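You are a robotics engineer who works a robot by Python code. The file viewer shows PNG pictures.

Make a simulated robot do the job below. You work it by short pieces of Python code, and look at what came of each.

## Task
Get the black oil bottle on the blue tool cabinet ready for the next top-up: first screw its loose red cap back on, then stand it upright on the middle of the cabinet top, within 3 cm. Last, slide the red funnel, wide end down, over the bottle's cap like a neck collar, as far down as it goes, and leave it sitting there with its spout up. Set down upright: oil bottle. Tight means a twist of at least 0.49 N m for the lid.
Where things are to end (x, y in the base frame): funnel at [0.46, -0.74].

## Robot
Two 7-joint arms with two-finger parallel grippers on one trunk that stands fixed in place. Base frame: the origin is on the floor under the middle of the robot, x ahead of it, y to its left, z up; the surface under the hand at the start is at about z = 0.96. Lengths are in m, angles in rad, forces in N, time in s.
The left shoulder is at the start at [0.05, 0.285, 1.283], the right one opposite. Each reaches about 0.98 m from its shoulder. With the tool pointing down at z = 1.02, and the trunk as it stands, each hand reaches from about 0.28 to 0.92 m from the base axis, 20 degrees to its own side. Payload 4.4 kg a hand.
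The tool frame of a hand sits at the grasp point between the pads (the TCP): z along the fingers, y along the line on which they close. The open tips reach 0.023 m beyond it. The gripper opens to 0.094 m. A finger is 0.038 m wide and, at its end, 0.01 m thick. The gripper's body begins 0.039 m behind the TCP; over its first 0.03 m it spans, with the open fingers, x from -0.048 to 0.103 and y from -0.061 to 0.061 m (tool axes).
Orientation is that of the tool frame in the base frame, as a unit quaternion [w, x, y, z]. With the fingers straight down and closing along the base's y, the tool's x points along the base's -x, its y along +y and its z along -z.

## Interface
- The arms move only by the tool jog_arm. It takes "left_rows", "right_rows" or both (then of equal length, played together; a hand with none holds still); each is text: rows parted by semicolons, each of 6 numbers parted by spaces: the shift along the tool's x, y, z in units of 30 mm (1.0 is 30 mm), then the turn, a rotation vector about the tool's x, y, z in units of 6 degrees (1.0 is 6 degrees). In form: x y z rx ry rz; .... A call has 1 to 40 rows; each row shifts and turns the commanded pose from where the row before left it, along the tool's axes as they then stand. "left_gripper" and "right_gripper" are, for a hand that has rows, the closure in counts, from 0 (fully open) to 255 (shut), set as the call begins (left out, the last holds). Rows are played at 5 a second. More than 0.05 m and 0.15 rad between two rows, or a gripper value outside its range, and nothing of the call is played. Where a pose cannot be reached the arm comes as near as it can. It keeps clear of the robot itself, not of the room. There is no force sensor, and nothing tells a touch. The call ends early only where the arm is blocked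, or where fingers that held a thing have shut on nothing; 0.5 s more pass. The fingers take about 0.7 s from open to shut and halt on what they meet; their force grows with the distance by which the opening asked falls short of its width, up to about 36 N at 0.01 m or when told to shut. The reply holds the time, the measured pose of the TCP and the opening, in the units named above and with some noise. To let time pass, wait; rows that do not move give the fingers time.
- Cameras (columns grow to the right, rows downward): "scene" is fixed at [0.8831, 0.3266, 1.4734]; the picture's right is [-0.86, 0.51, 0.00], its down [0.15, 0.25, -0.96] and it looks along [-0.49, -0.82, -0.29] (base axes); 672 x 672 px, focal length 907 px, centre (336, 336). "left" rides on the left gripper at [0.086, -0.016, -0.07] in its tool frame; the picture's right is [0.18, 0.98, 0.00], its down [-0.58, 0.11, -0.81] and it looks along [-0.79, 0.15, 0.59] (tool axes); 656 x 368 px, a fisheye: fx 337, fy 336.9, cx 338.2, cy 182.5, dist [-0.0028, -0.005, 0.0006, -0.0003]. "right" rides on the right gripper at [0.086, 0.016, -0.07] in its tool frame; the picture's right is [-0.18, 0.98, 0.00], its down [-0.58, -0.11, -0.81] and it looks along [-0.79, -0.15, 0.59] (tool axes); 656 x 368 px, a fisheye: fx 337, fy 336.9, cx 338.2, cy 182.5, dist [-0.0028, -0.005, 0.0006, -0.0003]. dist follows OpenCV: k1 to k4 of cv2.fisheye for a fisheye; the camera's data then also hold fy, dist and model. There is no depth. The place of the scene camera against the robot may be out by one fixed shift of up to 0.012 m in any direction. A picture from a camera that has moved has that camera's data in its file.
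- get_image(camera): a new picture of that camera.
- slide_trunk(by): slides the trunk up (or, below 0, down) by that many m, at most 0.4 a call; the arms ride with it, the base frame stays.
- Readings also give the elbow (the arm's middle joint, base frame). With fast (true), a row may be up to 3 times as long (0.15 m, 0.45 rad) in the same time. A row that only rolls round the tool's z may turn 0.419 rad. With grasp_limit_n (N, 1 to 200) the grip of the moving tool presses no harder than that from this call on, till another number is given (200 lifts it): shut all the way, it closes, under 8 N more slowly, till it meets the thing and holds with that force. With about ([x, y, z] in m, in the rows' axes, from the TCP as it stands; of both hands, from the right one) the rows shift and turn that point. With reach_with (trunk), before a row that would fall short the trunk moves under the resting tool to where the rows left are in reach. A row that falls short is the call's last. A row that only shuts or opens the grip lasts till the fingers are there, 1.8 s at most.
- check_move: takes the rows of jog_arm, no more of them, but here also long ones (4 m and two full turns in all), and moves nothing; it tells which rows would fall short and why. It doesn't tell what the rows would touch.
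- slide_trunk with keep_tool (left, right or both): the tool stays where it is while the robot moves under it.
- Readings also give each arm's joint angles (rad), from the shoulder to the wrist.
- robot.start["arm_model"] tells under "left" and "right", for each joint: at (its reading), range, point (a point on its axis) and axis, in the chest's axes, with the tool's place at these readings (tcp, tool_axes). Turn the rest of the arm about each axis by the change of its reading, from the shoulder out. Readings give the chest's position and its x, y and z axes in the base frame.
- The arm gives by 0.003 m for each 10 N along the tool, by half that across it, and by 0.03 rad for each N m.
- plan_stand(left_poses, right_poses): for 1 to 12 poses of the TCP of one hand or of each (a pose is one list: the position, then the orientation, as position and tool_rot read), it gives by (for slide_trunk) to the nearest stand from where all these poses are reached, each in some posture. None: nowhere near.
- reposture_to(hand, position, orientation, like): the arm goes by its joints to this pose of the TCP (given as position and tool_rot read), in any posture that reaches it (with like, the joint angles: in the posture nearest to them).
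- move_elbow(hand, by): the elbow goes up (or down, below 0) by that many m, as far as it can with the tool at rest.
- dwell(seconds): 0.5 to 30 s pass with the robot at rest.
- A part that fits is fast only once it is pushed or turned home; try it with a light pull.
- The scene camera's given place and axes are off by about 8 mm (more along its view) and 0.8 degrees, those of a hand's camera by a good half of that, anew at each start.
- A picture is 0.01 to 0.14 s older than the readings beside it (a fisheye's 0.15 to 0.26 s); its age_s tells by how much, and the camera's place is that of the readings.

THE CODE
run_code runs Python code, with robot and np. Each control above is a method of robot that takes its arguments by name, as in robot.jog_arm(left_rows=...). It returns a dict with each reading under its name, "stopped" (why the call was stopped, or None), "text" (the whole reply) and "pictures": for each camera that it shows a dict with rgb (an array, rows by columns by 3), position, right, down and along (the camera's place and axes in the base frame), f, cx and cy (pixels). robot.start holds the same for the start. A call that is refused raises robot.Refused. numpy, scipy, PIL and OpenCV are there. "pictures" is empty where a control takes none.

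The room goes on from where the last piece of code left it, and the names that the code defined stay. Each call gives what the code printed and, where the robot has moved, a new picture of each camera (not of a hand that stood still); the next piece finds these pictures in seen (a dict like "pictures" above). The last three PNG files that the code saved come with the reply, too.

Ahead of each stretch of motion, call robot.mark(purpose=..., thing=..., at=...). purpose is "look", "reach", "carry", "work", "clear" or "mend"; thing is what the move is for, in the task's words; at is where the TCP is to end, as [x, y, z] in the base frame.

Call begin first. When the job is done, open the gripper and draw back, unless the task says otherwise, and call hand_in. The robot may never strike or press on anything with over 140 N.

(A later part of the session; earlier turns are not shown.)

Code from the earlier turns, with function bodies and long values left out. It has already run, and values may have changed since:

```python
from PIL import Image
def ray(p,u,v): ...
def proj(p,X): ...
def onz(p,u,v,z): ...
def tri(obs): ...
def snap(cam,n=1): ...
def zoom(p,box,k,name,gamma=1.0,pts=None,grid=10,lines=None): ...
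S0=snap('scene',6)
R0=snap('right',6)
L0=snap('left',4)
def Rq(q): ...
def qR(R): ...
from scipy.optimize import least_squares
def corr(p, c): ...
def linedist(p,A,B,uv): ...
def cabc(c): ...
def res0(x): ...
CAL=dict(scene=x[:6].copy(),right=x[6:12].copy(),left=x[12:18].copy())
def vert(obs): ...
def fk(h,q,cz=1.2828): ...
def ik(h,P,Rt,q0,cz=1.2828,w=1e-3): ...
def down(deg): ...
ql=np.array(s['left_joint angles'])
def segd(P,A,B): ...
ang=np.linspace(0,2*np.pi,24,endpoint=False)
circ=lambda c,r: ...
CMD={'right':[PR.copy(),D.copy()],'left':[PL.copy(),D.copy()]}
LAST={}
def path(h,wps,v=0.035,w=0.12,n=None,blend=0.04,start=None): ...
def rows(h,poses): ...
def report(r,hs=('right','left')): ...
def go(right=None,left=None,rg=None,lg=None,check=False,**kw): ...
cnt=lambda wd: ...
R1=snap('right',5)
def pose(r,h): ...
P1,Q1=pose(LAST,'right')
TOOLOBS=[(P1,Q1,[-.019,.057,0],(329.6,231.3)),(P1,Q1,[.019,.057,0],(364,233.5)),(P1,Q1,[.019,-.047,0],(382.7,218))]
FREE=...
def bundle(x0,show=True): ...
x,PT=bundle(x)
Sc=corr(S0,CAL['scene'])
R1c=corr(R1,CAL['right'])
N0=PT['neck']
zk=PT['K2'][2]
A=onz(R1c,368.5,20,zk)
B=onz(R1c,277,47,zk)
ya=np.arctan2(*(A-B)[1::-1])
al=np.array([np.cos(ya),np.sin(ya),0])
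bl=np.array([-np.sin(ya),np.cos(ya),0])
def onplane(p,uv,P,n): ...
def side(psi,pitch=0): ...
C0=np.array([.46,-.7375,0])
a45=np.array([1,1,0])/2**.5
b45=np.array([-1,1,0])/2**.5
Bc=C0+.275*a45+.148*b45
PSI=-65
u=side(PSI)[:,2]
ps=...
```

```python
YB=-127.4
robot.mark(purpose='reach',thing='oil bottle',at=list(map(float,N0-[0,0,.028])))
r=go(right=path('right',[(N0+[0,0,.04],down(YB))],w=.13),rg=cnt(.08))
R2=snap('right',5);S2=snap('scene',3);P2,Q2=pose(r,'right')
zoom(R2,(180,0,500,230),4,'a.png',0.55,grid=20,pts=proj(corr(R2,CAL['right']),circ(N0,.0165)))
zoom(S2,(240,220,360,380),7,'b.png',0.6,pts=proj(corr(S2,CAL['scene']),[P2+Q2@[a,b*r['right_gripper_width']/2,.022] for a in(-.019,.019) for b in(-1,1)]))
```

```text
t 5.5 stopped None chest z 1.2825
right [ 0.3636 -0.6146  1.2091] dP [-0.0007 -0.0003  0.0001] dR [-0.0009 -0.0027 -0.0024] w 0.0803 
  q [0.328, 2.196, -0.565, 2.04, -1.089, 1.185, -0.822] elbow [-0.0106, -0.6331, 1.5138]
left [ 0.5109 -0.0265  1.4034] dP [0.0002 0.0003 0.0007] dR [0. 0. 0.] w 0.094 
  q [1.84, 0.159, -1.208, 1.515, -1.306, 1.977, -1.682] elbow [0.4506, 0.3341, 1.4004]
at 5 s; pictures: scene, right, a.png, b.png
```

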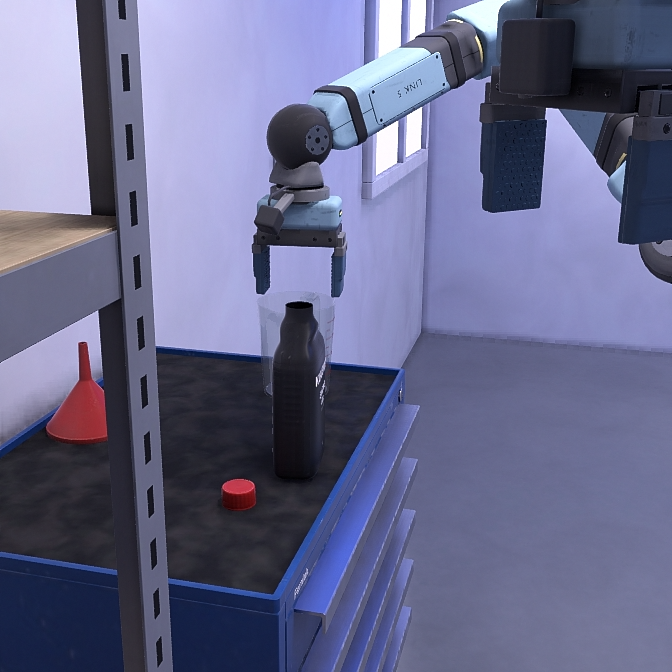

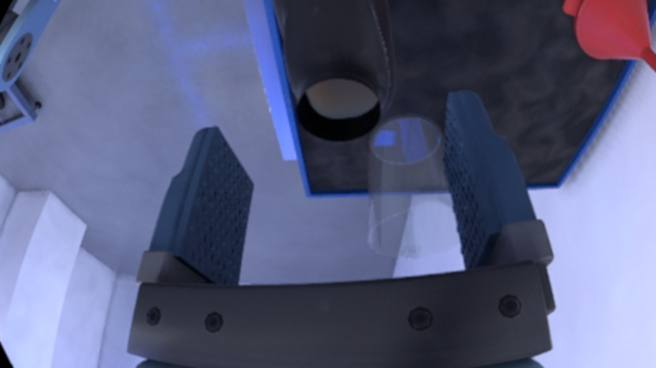

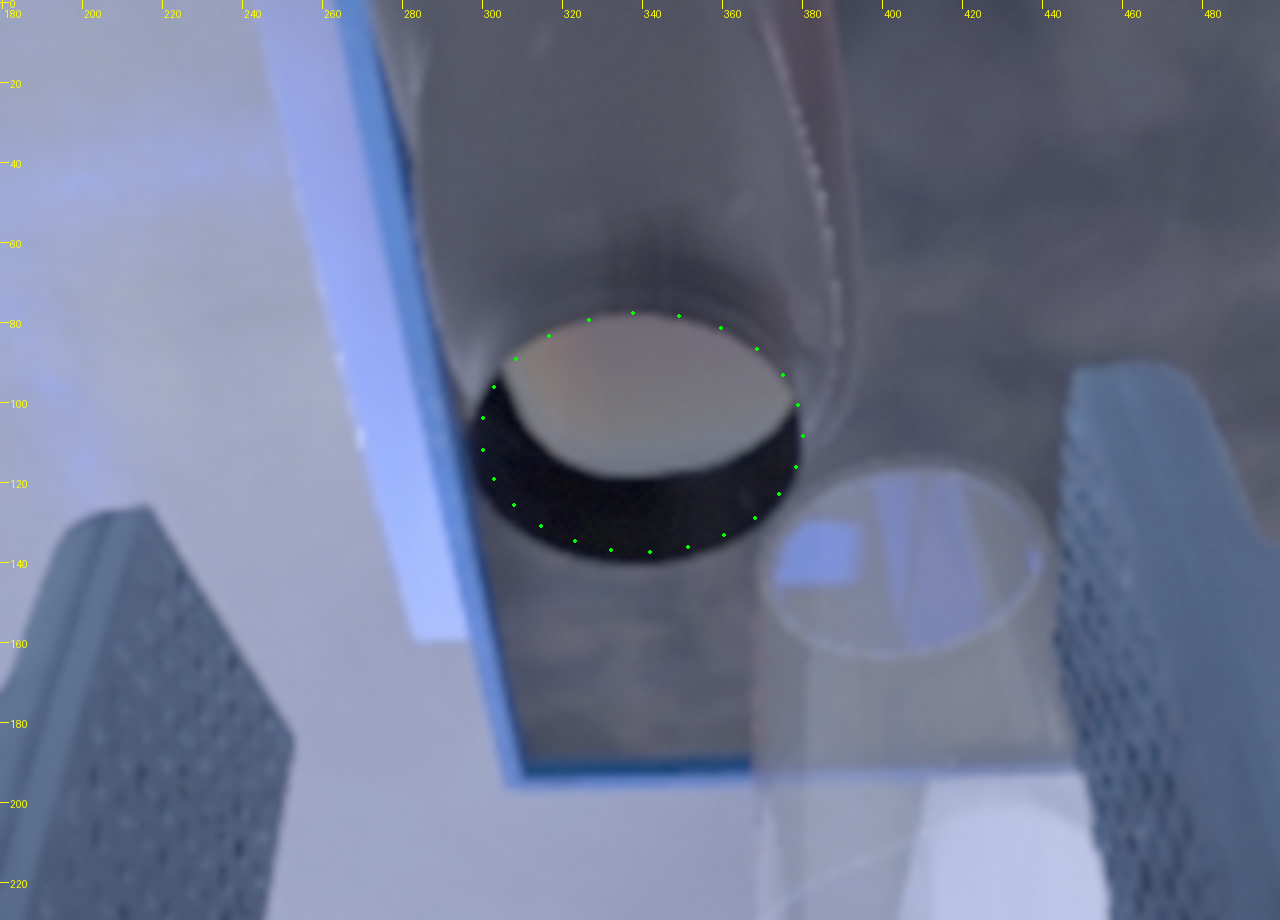

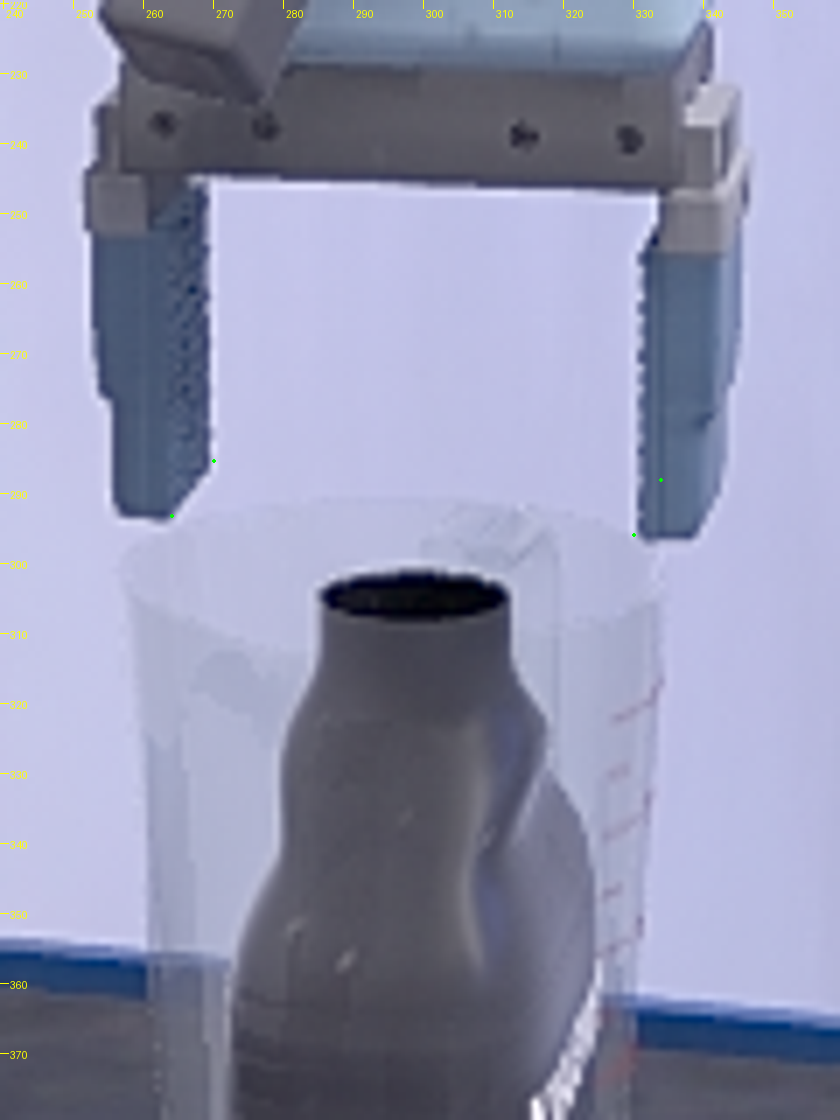

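```python
FREE['neck'].append(('right',R2,(338.3,110.2)))
TOOLOBS+=[(P2,Q2,[.019,.0405,0],(263.5,293.7)),(P2,Q2,[-.019,.0405,0],(269.5,286)),(P2,Q2,[.019,-.0405,0],(330.8,296.5))]
G0=np.array([.3645,-.614,1.141])
r=go(right=path('right',[(G0,None)],v=.02))
r=go(right=[tuple(CMD['right'])],rg=255)
R3=snap('right',3);S3=snap('scene',3);P3,Q3=pose(r,'right')
zoom(S3,(220,260,380,500),5,'b.png',0.6)
```

```text
t 7.1 stopped None chest z 1.2838
right [ 0.3645 -0.6135  1.144 ] dP [-0.      0.0005  0.003 ] dR [-0.0027 -0.0036 -0.0006] w 0.0803 
  q [0.265, 2.121, -0.627, 2.063, -1.204, 1.072, -0.766] elbow [0.0101, -0.65, 1.4928]
left [ 0.5096 -0.0271  1.4032] dP [-0.0011 -0.0003  0.0005] dR [0. 0. 0.] w 0.094 
  q [1.84, 0.159, -1.208, 1.515, -1.306, 1.977, -1.682] elbow [0.4506, 0.3341, 1.4004]
t 8.2 stopped None chest z 1.2837
right [ 0.3649 -0.6136  1.1442] dP [0.0004 0.0004 0.0032] dR [-0.     -0.0045  0.0021] w 0.0516 
  q [0.267, 2.121, -0.628, 2.063, -1.204, 1.072, -0.768] elbow [0.011, -0.6518, 1.4908]
left [ 0.5097 -0.0271  1.403 ] dP [-0.001  -0.0003  0.0003] dR [0. 0. 0.] w 0.094 
  q [1.84, 0.159, -1.208, 1.515, -1.306, 1.977, -1.682] elbow [0.4506, 0.3341, 1.4004]
at 8 s; pictures: scene, right, b.png
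```

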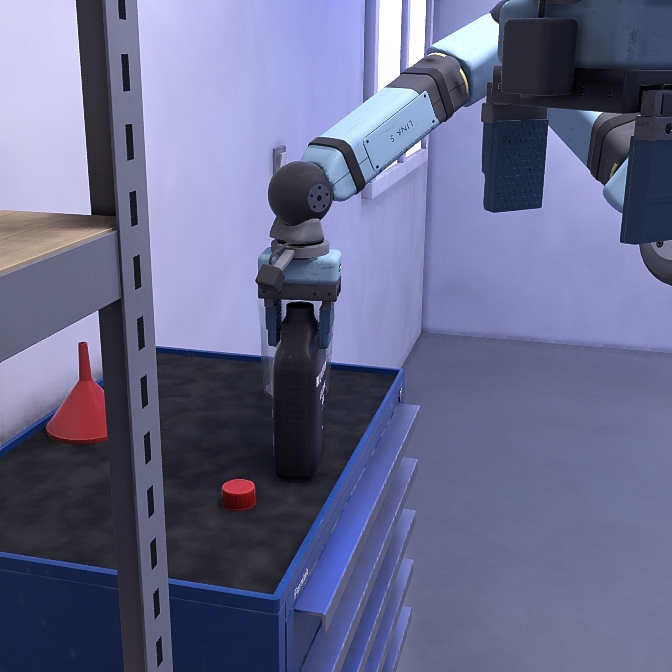

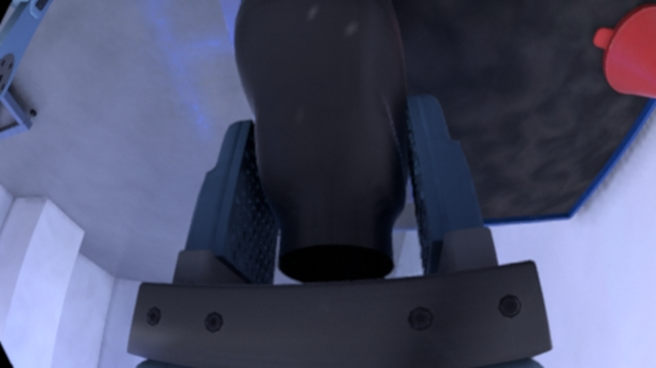

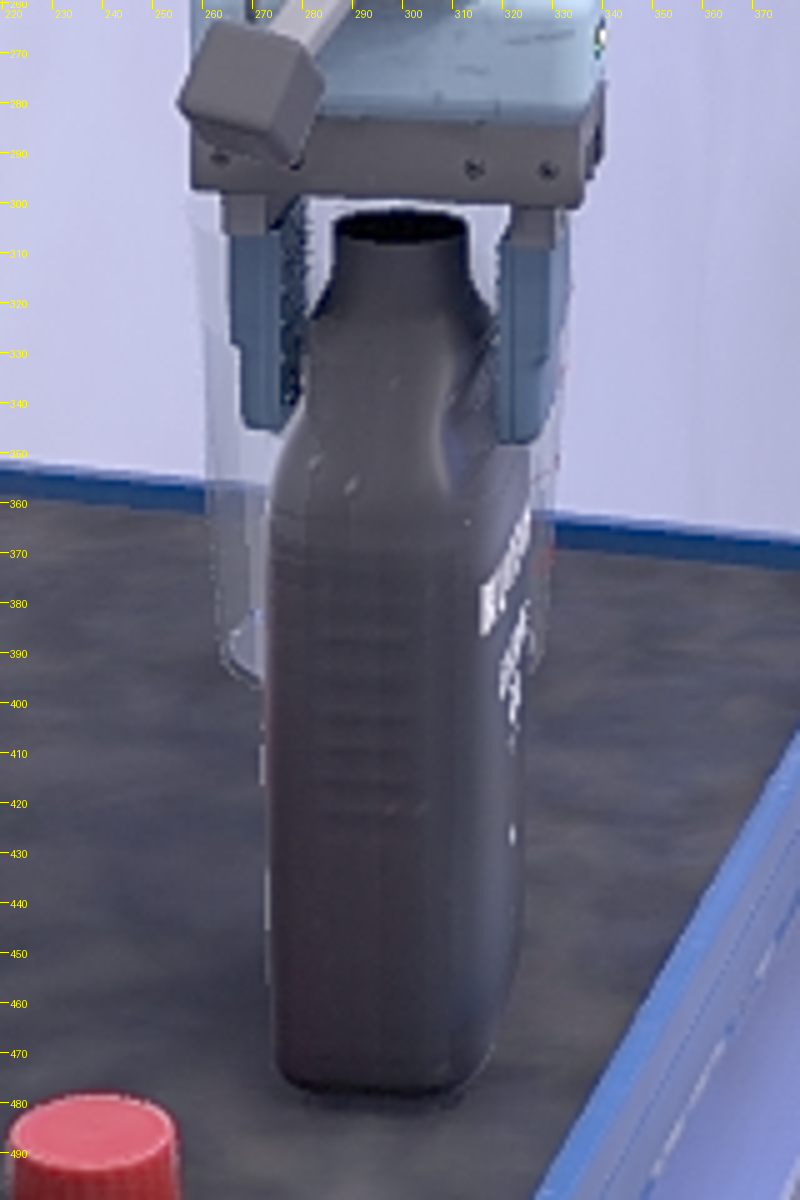

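```python
GB=np.array([Bc[0],Bc[1],1.144])
robot.mark(purpose='carry',thing='oil bottle',at=list(map(float,GB)))
r=go(right=path('right',[(G0+[0.003,0.004,.045],None)],v=.015))
R4=snap('right',3);S4=snap('scene',3);P4,Q4=pose(r,'right')
zoom(S4,(220,230,380,500),4,'b.png',0.6)
Image.fromarray(np.hstack([(R3['rgb'][:,200:480]/255)**.5*255,(R4['rgb'][:,200:480]/255)**.5*255]).astype(np.uint8)).resize((1400,920),Image.BICUBIC).save('a.png')
PLg=Bc-.03*u+[0,0,1.06]
for pitch in (0,10):
  ps=path('left',[(PLg-.12*u+[0,0,.01],side(PSI,pitch)),(PLg,None)]);q=ql
  for i,(p_,R_) in enumerate(ps):
    q,e=ik('left',p_,R_,q)
    if i%3==0 or i==len(ps)-1: print(p_,np.round(q,2),round(e,4))
```

```text
t 9.8 stopped None chest z 1.2825
right [ 0.3664 -0.6117  1.1849] dP [-0.0011 -0.0017 -0.0011] dR [-0.     -0.0045  0.0021] w 0.0518 
  q [0.305, 2.161, -0.576, 2.054, -1.138, 1.148, -0.789] elbow [-0.0041, -0.6388, 1.5007]
left [ 0.5108 -0.0272  1.4026] dP [ 0.0001 -0.0004 -0.0001] dR [0. 0. 0.] w 0.094 
  q [1.841, 0.159, -1.208, 1.513, -1.306, 1.979, -1.682] elbow [0.4506, 0.3341, 1.4004]
[ 0.5103 -0.0313  1.3973] [ 1.83  0.16 -1.2   1.52 -1.3   1.96 -1.65] 0.0
[ 0.5071 -0.0673  1.3538] [ 1.71  0.15 -1.18  1.55 -1.29  1.76 -1.42] 0.0
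[ 0.5036 -0.1078  1.305 ] [ 1.56  0.16 -1.17  1.61 -1.34  1.5  -1.19] 0.0
[ 0.5    -0.1482  1.2561] [ 1.41  0.15 -1.17  1.67 -1.46  1.21 -0.97] 0.0
[ 0.4964 -0.1887  1.2073] [ 1.25  0.13 -1.19  1.71 -1.67  0.92 -0.72] 0.0
[ 0.4929 -0.2292  1.1584] [ 1.04  0.07 -1.19  1.72 -2.02  0.69 -0.41] 0.0
[ 0.4893 -0.2697  1.1096] [ 0.73 -0.07 -1.09  1.66 -2.45  0.56 -0.18] 0.0
[ 0.4957 -0.3212  1.0695] [ 0.48 -0.27 -0.97  1.48 -2.73  0.4  -0.12] 0.0
[ 0.5324 -0.4011  1.0609] [ 0.69 -0.4  -1.07  1.13 -2.83  0.21  0.13] 0.0
[ 0.5371 -0.4112  1.06  ] [ 0.74 -0.4  -1.12  1.08 -2.86  0.18  0.23] 0.005
[ 0.5103 -0.0315  1.397 ] [ 1.83  0.16 -1.2   1.52 -1.3   1.96 -1.65] 0.0
[ 0.507  -0.0692  1.3515] [ 1.71  0.15 -1.19  1.55 -1.29  1.76 -1.39] 0.0
[ 0.5032 -0.1117  1.3003] [ 1.58  0.15 -1.19  1.61 -1.36  1.5  -1.13] 0.0
[ 0.4995 -0.1541  1.2491] [ 1.43  0.14 -1.2   1.67 -1.5   1.22 -0.87] 0.0
[ 0.4957 -0.1965  1.1979] [ 1.28  0.11 -1.24  1.71 -1.74  0.95 -0.57] 0.0
[ 0.492  -0.2389  1.1467] [ 1.07  0.04 -1.23  1.71 -2.14  0.76 -0.21] 0.0
[ 0.4883 -0.2814  1.0954] [ 0.76 -0.09 -1.14  1.64 -2.61  0.67  0.07] 0.0
[ 0.5082 -0.3492  1.0657] [ 0.65 -0.29 -1.07  1.39 -2.82  0.53  0.15] 0.0
[ 0.5371 -0.4112  1.06  ] [ 0.81 -0.4  -1.16  1.1  -2.82  0.38  0.28] 0.0
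at 10 s; pictures: scene, right, b.png, a.png
```

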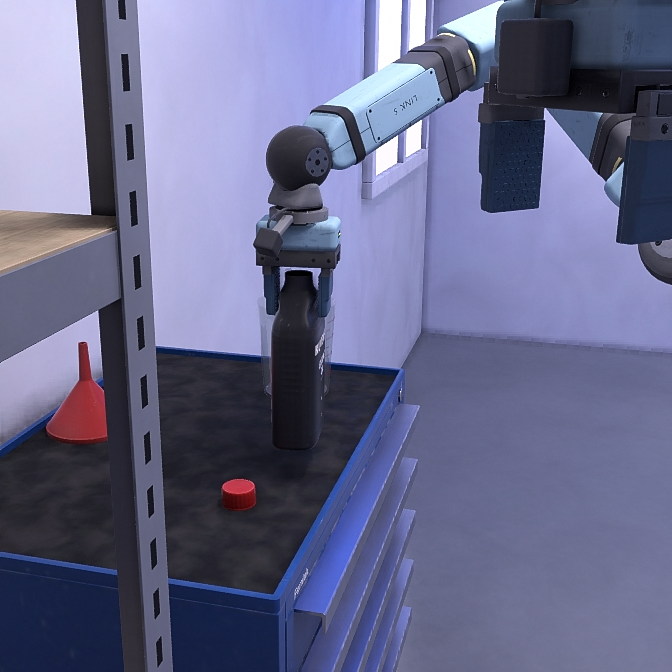

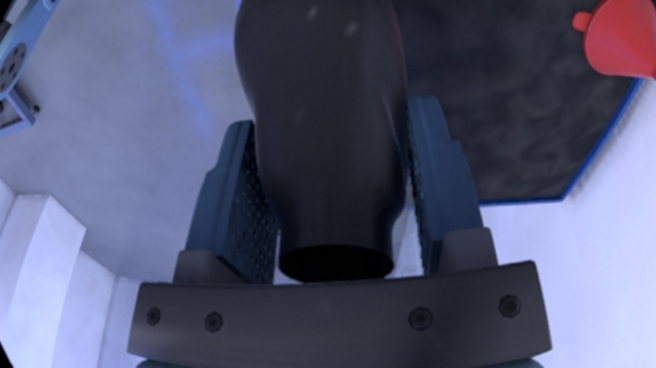

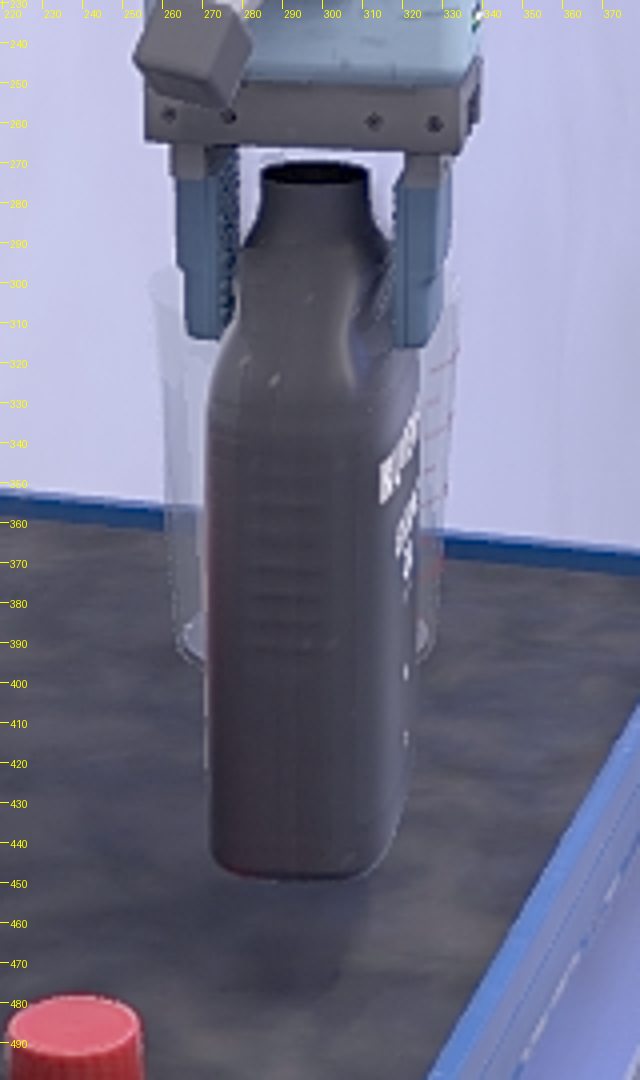

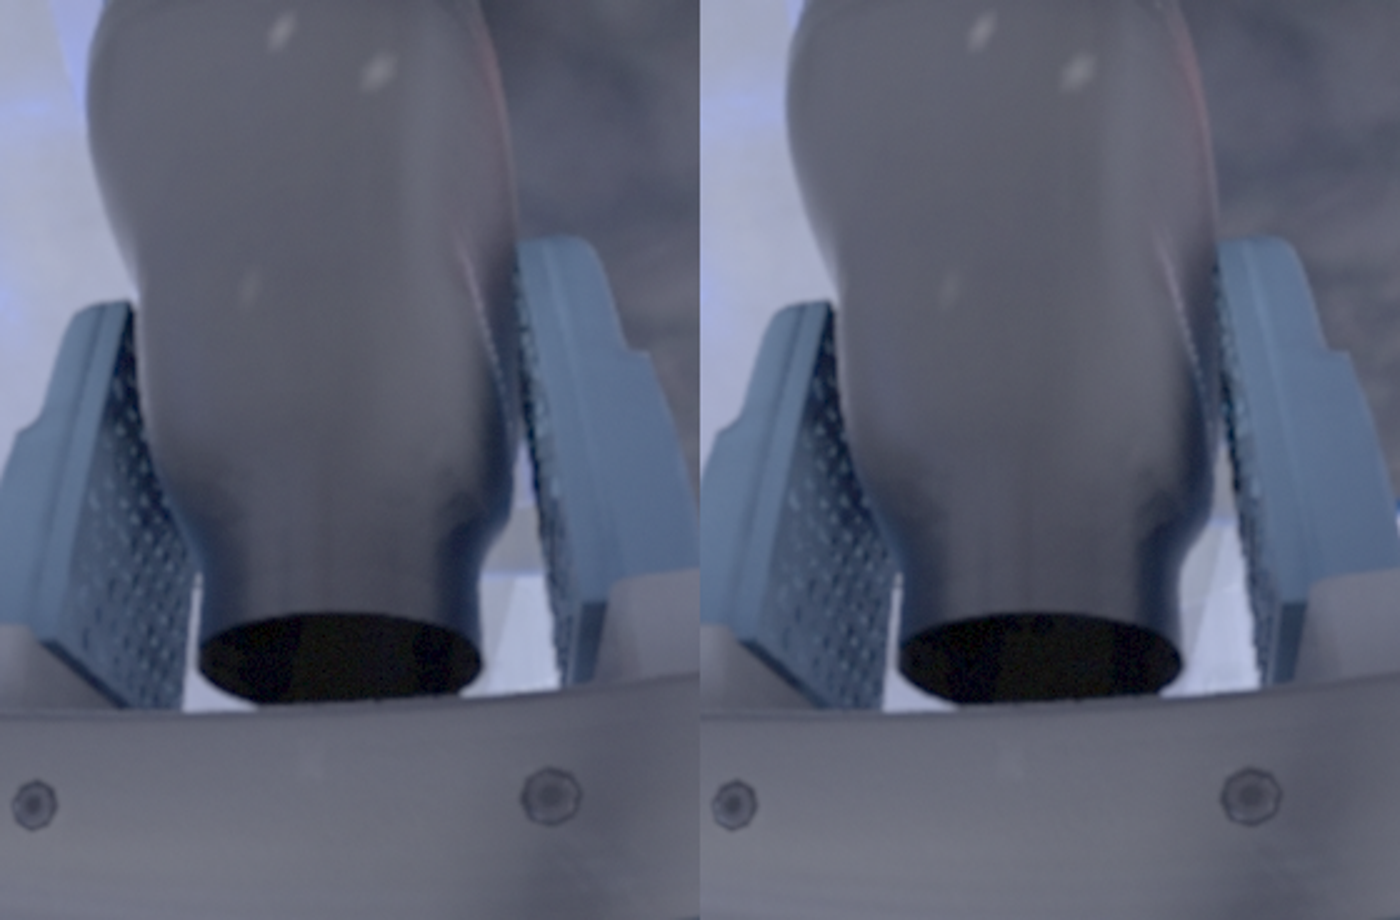

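```python
PSI=-70;PIT=10;u=side(PSI)[:,2];Bc=C0+.273*a45+.150*b45
PLg=Bc-.033*u+[0,0,1.055];print(Bc,PLg)
pre=PLg-.085*u+[0,0,.005]
go(left=path('left',[(pre-.04*u+[0,0,.01],side(PSI,PIT)),(PLg,None)]),check=True)
pl=path('left',[(pre-.04*u+[0,0,.01],side(PSI,PIT)),(pre,None)])
pr=path('right',[(Bc+[0,0,1.187],down(PSI)),(Bc+[0,0,1.160],None)],n=len(pl),v=.02,blend=.015)
t=go(right=pr,left=pl,check=True)
if 'every row is in reach' in t:
    robot.mark(purpose='carry',thing='oil bottle',at=[float(Bc[0]),float(Bc[1]),1.144])
    r=go(right=pr,left=pl)
    R5=snap('right',3);S5=snap('scene',3);L5=snap('left',4);P5,Q5=pose(r,'right');P5l,Q5l=pose(r,'left')
    v_=side(PSI)[:,1]
    fp=np.array([Bc+[0,0,.958]+np.sign(np.cos(a))*.043*u+np.sign(np.sin(a))*.012*v_+.015*(np.cos(a)*u+np.sin(a)*v_) for a in ang+.1])
    zoom(S5,(130,300,450,650),3,'a.png',0.6,pts=proj(corr(S5,CAL['scene']),fp),grid=20)
```

```text
[ 0.547  -0.4384  0.    ] [ 0.5357 -0.4074  1.055 ]
25 rows: every row is in reach
22 rows: every row is in reach
t 15.3 stopped None chest z 1.2832
right [ 0.5463 -0.436   1.1852] dP [-0.0007  0.0024  0.0252] dR [-0.0056 -0.001   0.0008] w 0.0338 
  q [-0.606, 2.264, 0.403, 1.845, -1.08, 1.155, -1.407] elbow [0.2216, -0.6012, 1.4955]
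left [ 0.5068 -0.3272  1.0613] dP [0.0002 0.0003 0.0013] dR [-0.0018 -0.0054 -0.0035] w 0.094 
  q [0.752, -0.185, -1.169, 1.419, -2.639, 0.459, 0.134] elbow [0.3346, 0.1898, 0.9911]
at 15 s; pictures: scene, right, left, a.png
```

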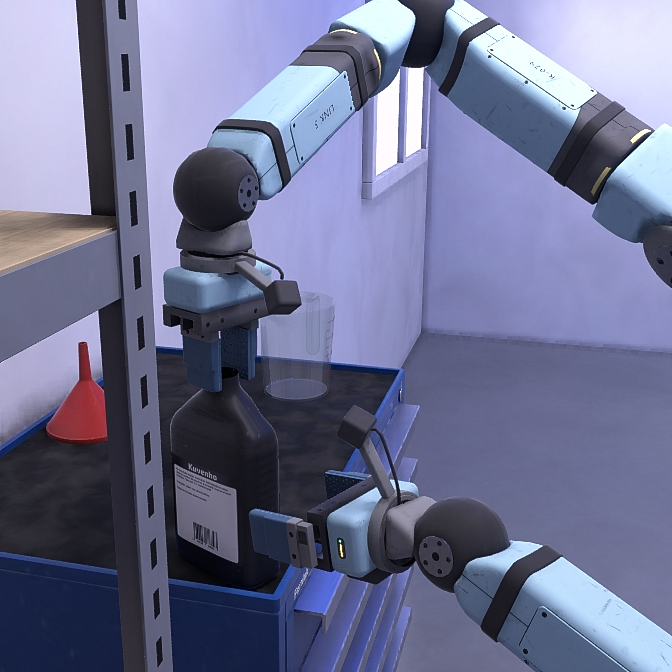

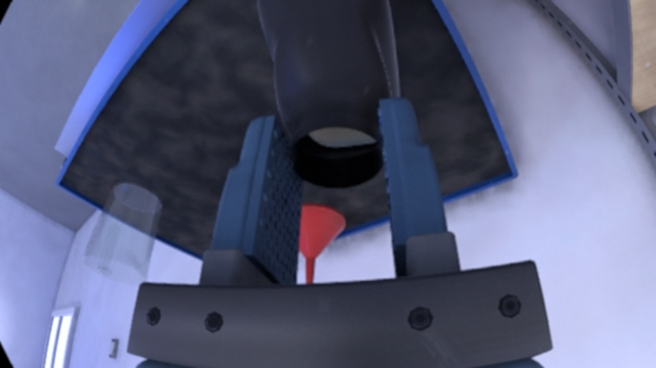

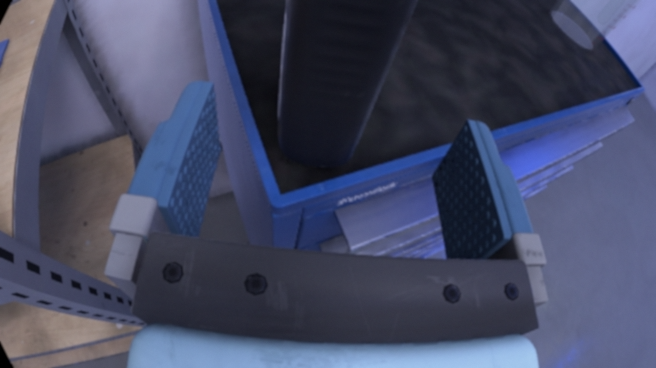

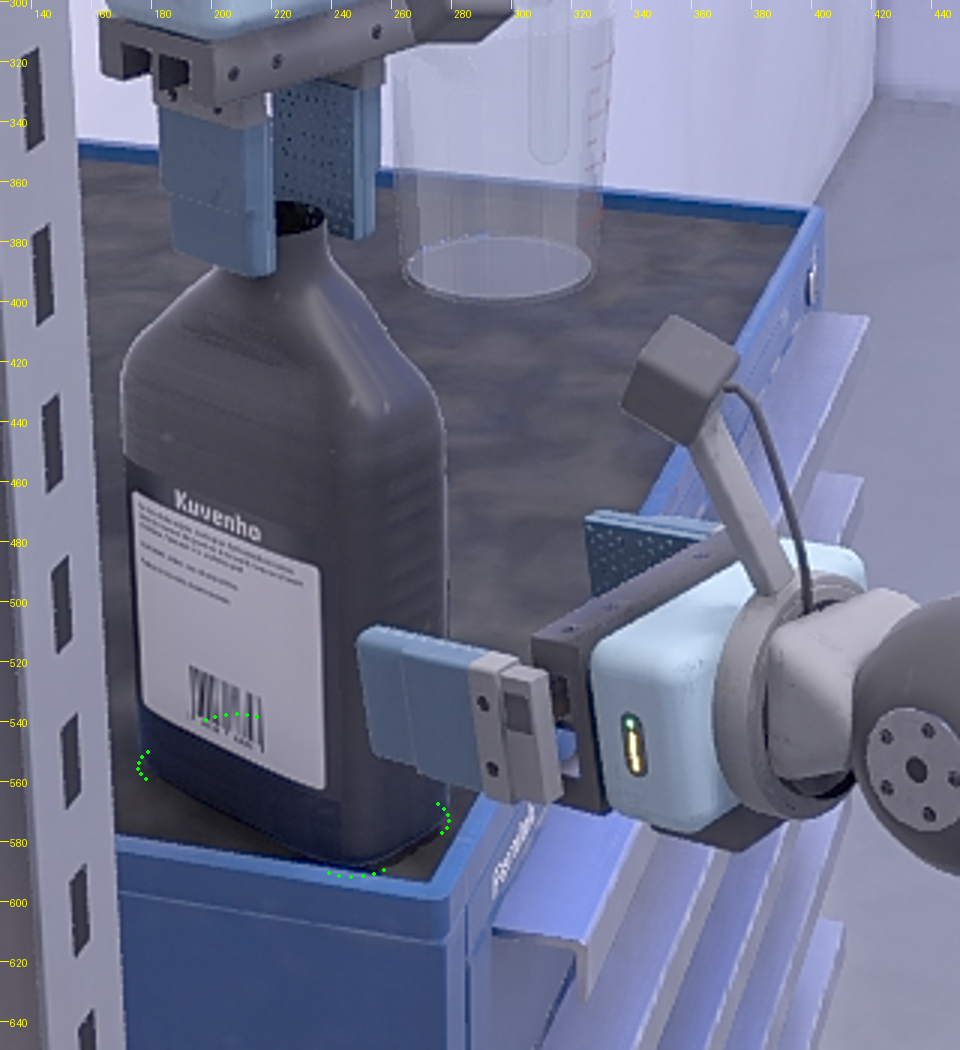

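```python
print(r['text'])
S5c=corr(S5,CAL['scene']);R5c=corr(R5,CAL['right']);L5c=corr(L5,CAL['left'])
for c in(S5c,R5c,L5c): print('cap would be at',proj(c,PT['cap']))
Ng=np.array([P5[0],P5[1],1.169])
zoom(R5,(200,0,480,280),4,'a.png',0.55,grid=20,pts=np.vstack([proj(R5c,circ(Ng,.017)),proj(R5c,circ(PT['cap'],.02))]))
zoom(S5,(170,320,280,420),9,'b.png',0.55,pts=proj(S5c,circ(Ng,.017)))
zoom(L5,(180,0,480,240),4,'c.png',0.55,grid=20,pts=proj(L5c,fp))
```

```text
time_s: 15.3
left_position: [0.5068, -0.3272, 1.0613]
left_tool_rot: [0.369, 0.625, -0.441, 0.528]
left_gripper_width: 0.094
left_joint angles: [0.752, -0.185, -1.169, 1.419, -2.639, 0.459, 0.134]
left_elbow: [0.3346, 0.1898, 0.9911]
right_position: [0.5463, -0.436, 1.1852]
right_tool_rot: [0.002, 0.573, 0.819, -0.002]
right_gripper_width: 0.0338
right_joint angles: [-0.606, 2.264, 0.403, 1.845, -1.08, 1.155, -1.407]
right_elbow: [0.2216, -0.6012, 1.4955]
left joints allow a turn about the tool's z of: [3.665, -0.349]
right joints allow a turn about the tool's z of: [4.538, -1.571]
trunk travel left (down, up): [-0.363, 0.201]
chest position: [-0.005, 0.0029, 1.2832]
chest axes: [[1.0, 0.0, 0.0042], [0.0, 1.0, -0.0019], [-0.0042, 0.0019, 1.0]]
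cap would be at [238.1897 486.1124]
cap would be at [252.8277  78.8371]
cap would be at [433.0277  40.7659]
at 15 s; pictures: a.png, b.png, c.png
```

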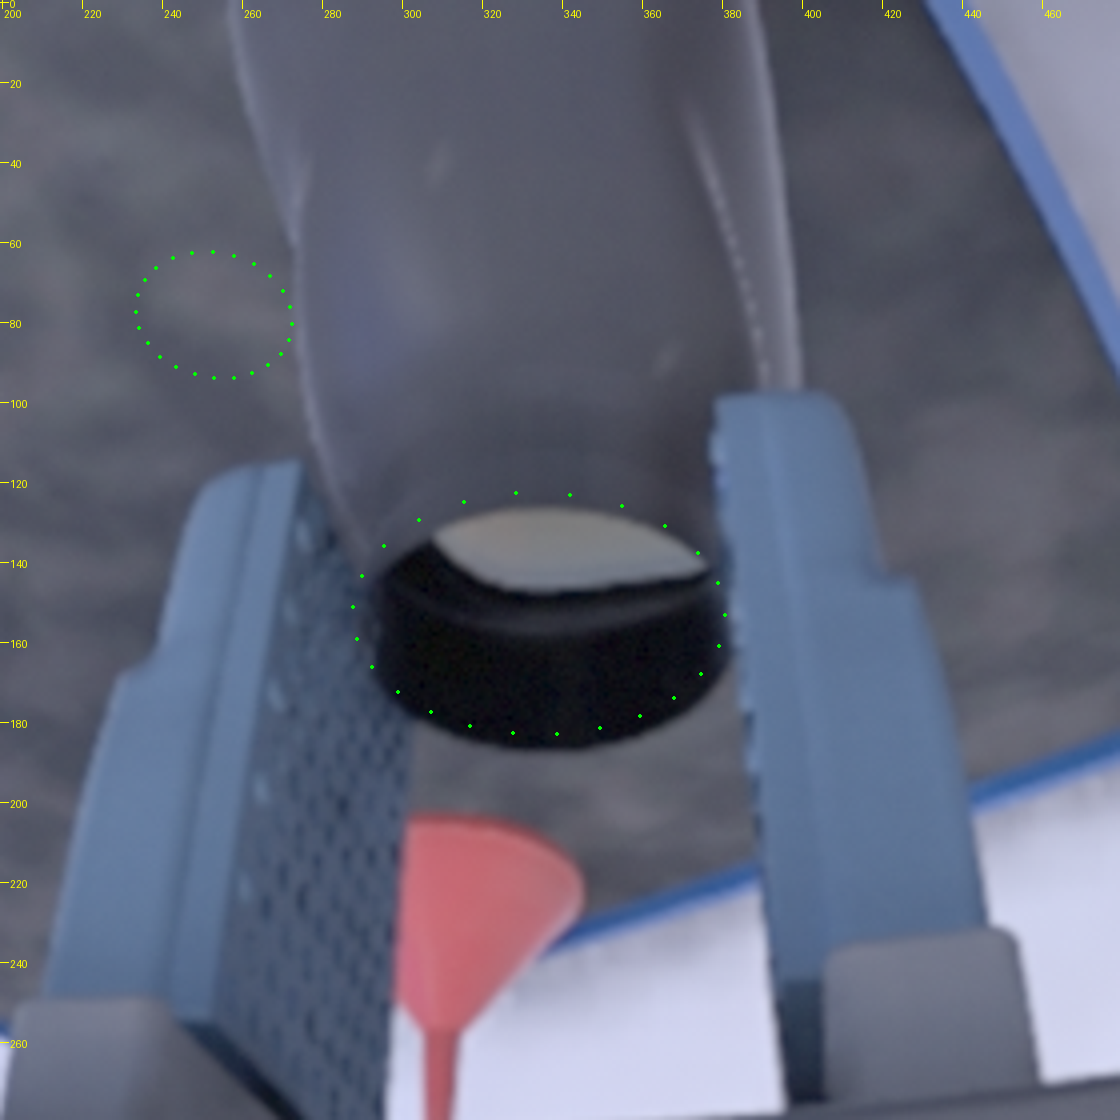

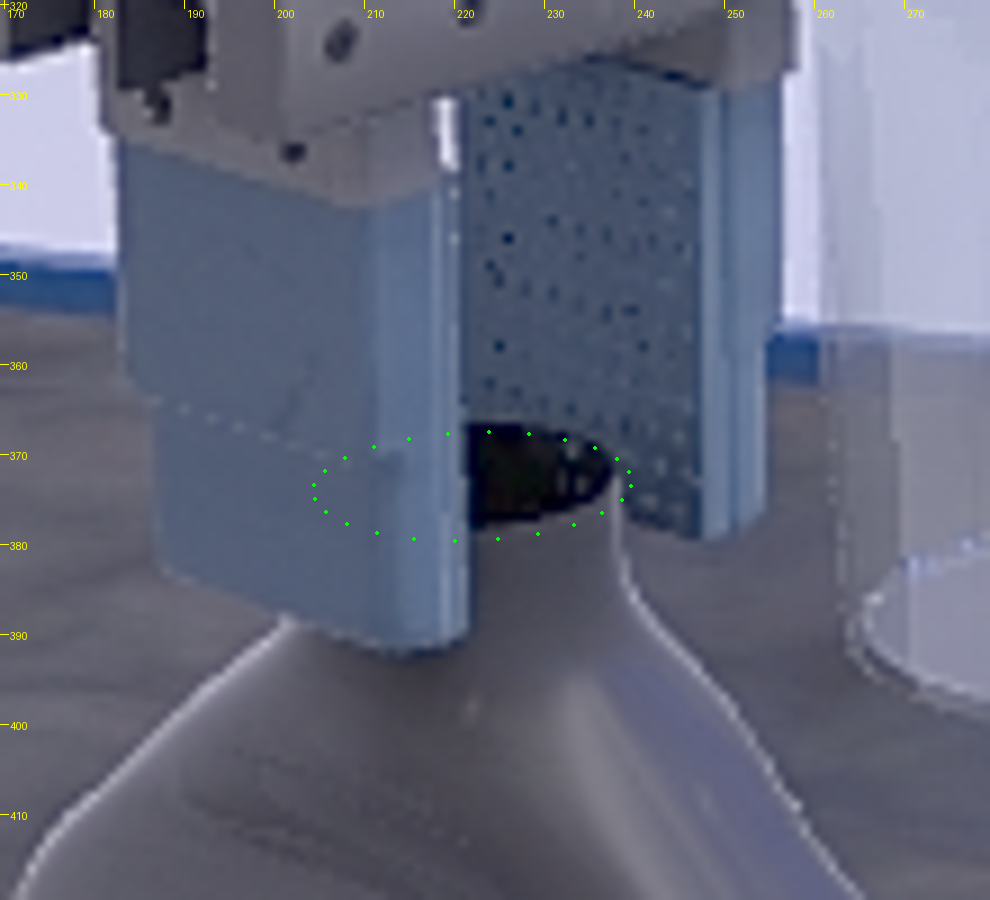

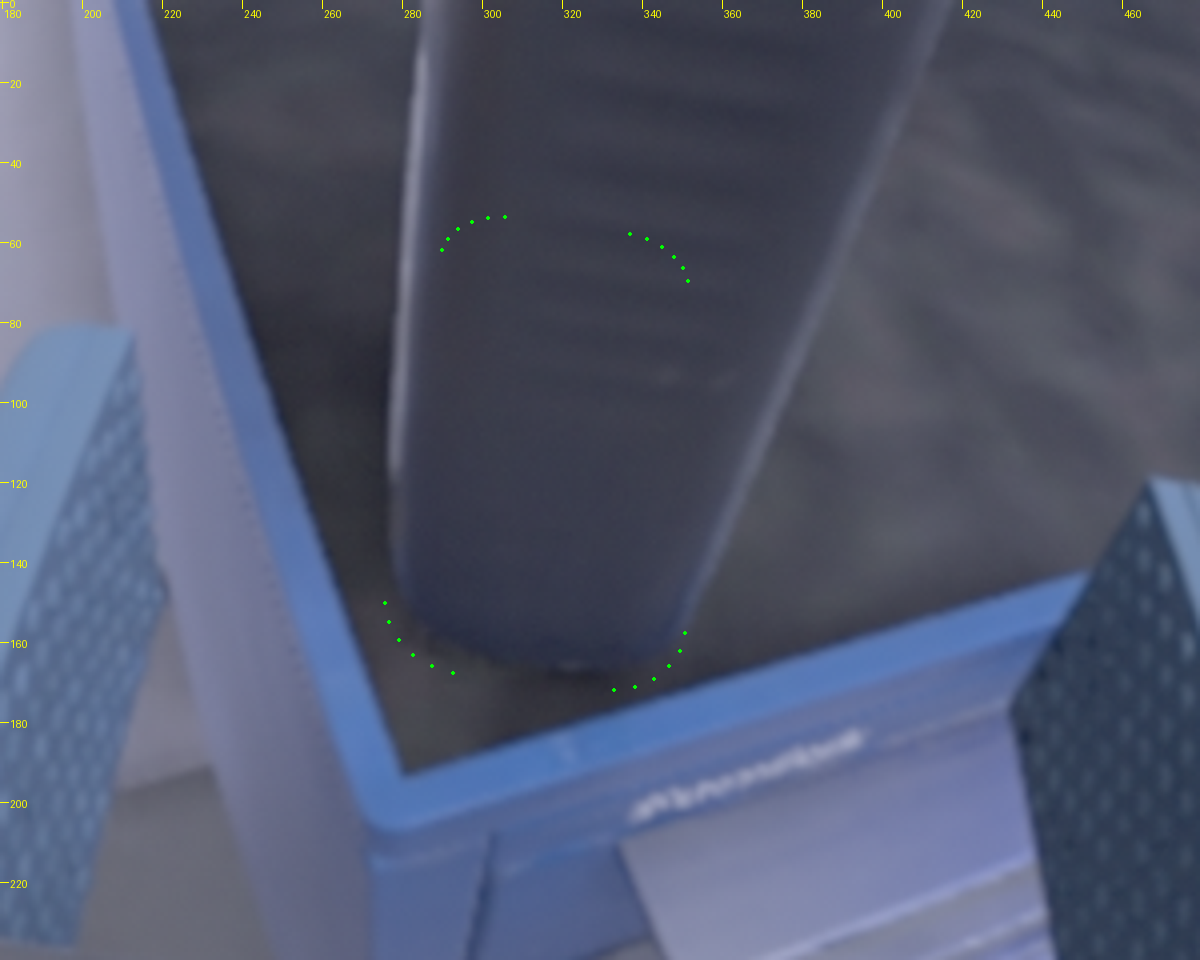

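```python
pl=path('left',[(PLg,None)],v=.018)
pr=path('right',[(Bc+[0,0,1.184],None)],n=3);pr=pr+[pr[-1]]*(len(pl)-3)
t=go(right=pr,left=pl,check=True)
robot.mark(purpose='mend',thing='oil bottle',at=[float(Bc[0]),float(Bc[1]),1.184])
r=go(right=pr[:3])
if 'every row is in reach' in go(left=pl,check=True) and abs(r['right_position'][2]-1.185)<.004:
    robot.mark(purpose='reach',thing='oil bottle',at=list(map(float,PLg)))
    r=go(left=pl)
```

```text
7 rows: every row is in reach
t 16.3 stopped None chest z 1.2832
right [ 0.5491 -0.4382  1.1864] dP [0.0021 0.0002 0.0024] dR [ 0.      0.     -0.0009] w 0.0338 
  q [-0.592, 2.258, 0.4, 1.85, -1.077, 1.161, -1.407] elbow [0.2151, -0.6072, 1.4986]
left [ 0.5112 -0.3295  1.0594] dP [ 0.0046 -0.002  -0.0006] dR [-0.0005 -0.0013 -0.0012] w 0.094 
  q [0.752, -0.185, -1.168, 1.421, -2.639, 0.463, 0.136] elbow [0.3339, 0.1909, 0.9901]
7 rows: every row is in reach
t 19.3 stopped None chest z 1.2849
right [ 0.5491 -0.4381  1.1864] dP [0.0021 0.0003 0.0024] dR [-0.0005  0.0028 -0.0009] w 0.0338 
  q [-0.593, 2.258, 0.4, 1.85, -1.079, 1.159, -1.405] elbow [0.2179, -0.6068, 1.5]
left [ 0.5352 -0.4083  1.054 ] dP [-0.0005 -0.0009 -0.001 ] dR [ 0.0023  0.0005 -0.0039] w 0.094 
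  q [0.937, -0.344, -1.312, 1.091, -2.651, 0.286, 0.333] elbow [0.3654, 0.1231, 1.0553]
at 19 s; pictures: scene, left
```

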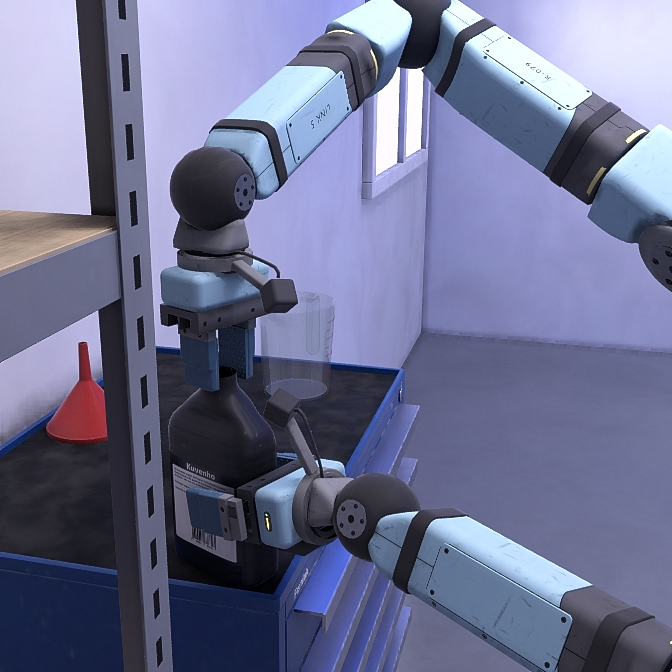

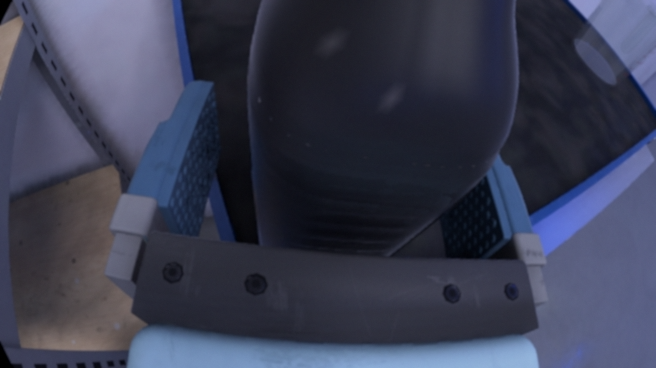

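```python
robot.mark(purpose='clear',thing='oil bottle',at=[.49,-.50,1.235])
hold=lambda h,n=1:[tuple(CMD[h])]*n
pr=hold('right',3)+path('right',[(Bc+[0,0,1.235],None),([.47,-.505,1.235],down(-15))],v=.025,blend=.015)
r=go(right=pr,rg=cnt(.064))
R6=snap('right',4);S6=snap('scene',4);L6=snap('left',4);P6,Q6=pose(r,'right')
zoom(S6,(130,340,330,620),4,'a.png',0.6,grid=20)
zoom(R6,(200,0,656,200),3,'b.png',0.6,grid=20)
```

```text
t 23.3 stopped None chest z 1.2837
right [ 0.4698 -0.5051  1.2377] dP [-0.0002 -0.0001  0.0027] dR [ 0.0012 -0.0062  0.0032] w 0.0636 
  q [-0.271, 1.918, 0.346, 1.97, -1.243, 1.489, -2.388] elbow [0.1073, -0.6778, 1.4206]
left [ 0.5352 -0.4081  1.0544] dP [-0.0005 -0.0007 -0.0006] dR [-0.0005 -0.0013 -0.0012] w 0.094 
  q [0.937, -0.344, -1.314, 1.091, -2.651, 0.284, 0.333] elbow [0.3654, 0.1231, 1.0553]
at 23 s; pictures: scene, right, a.png, b.png
```

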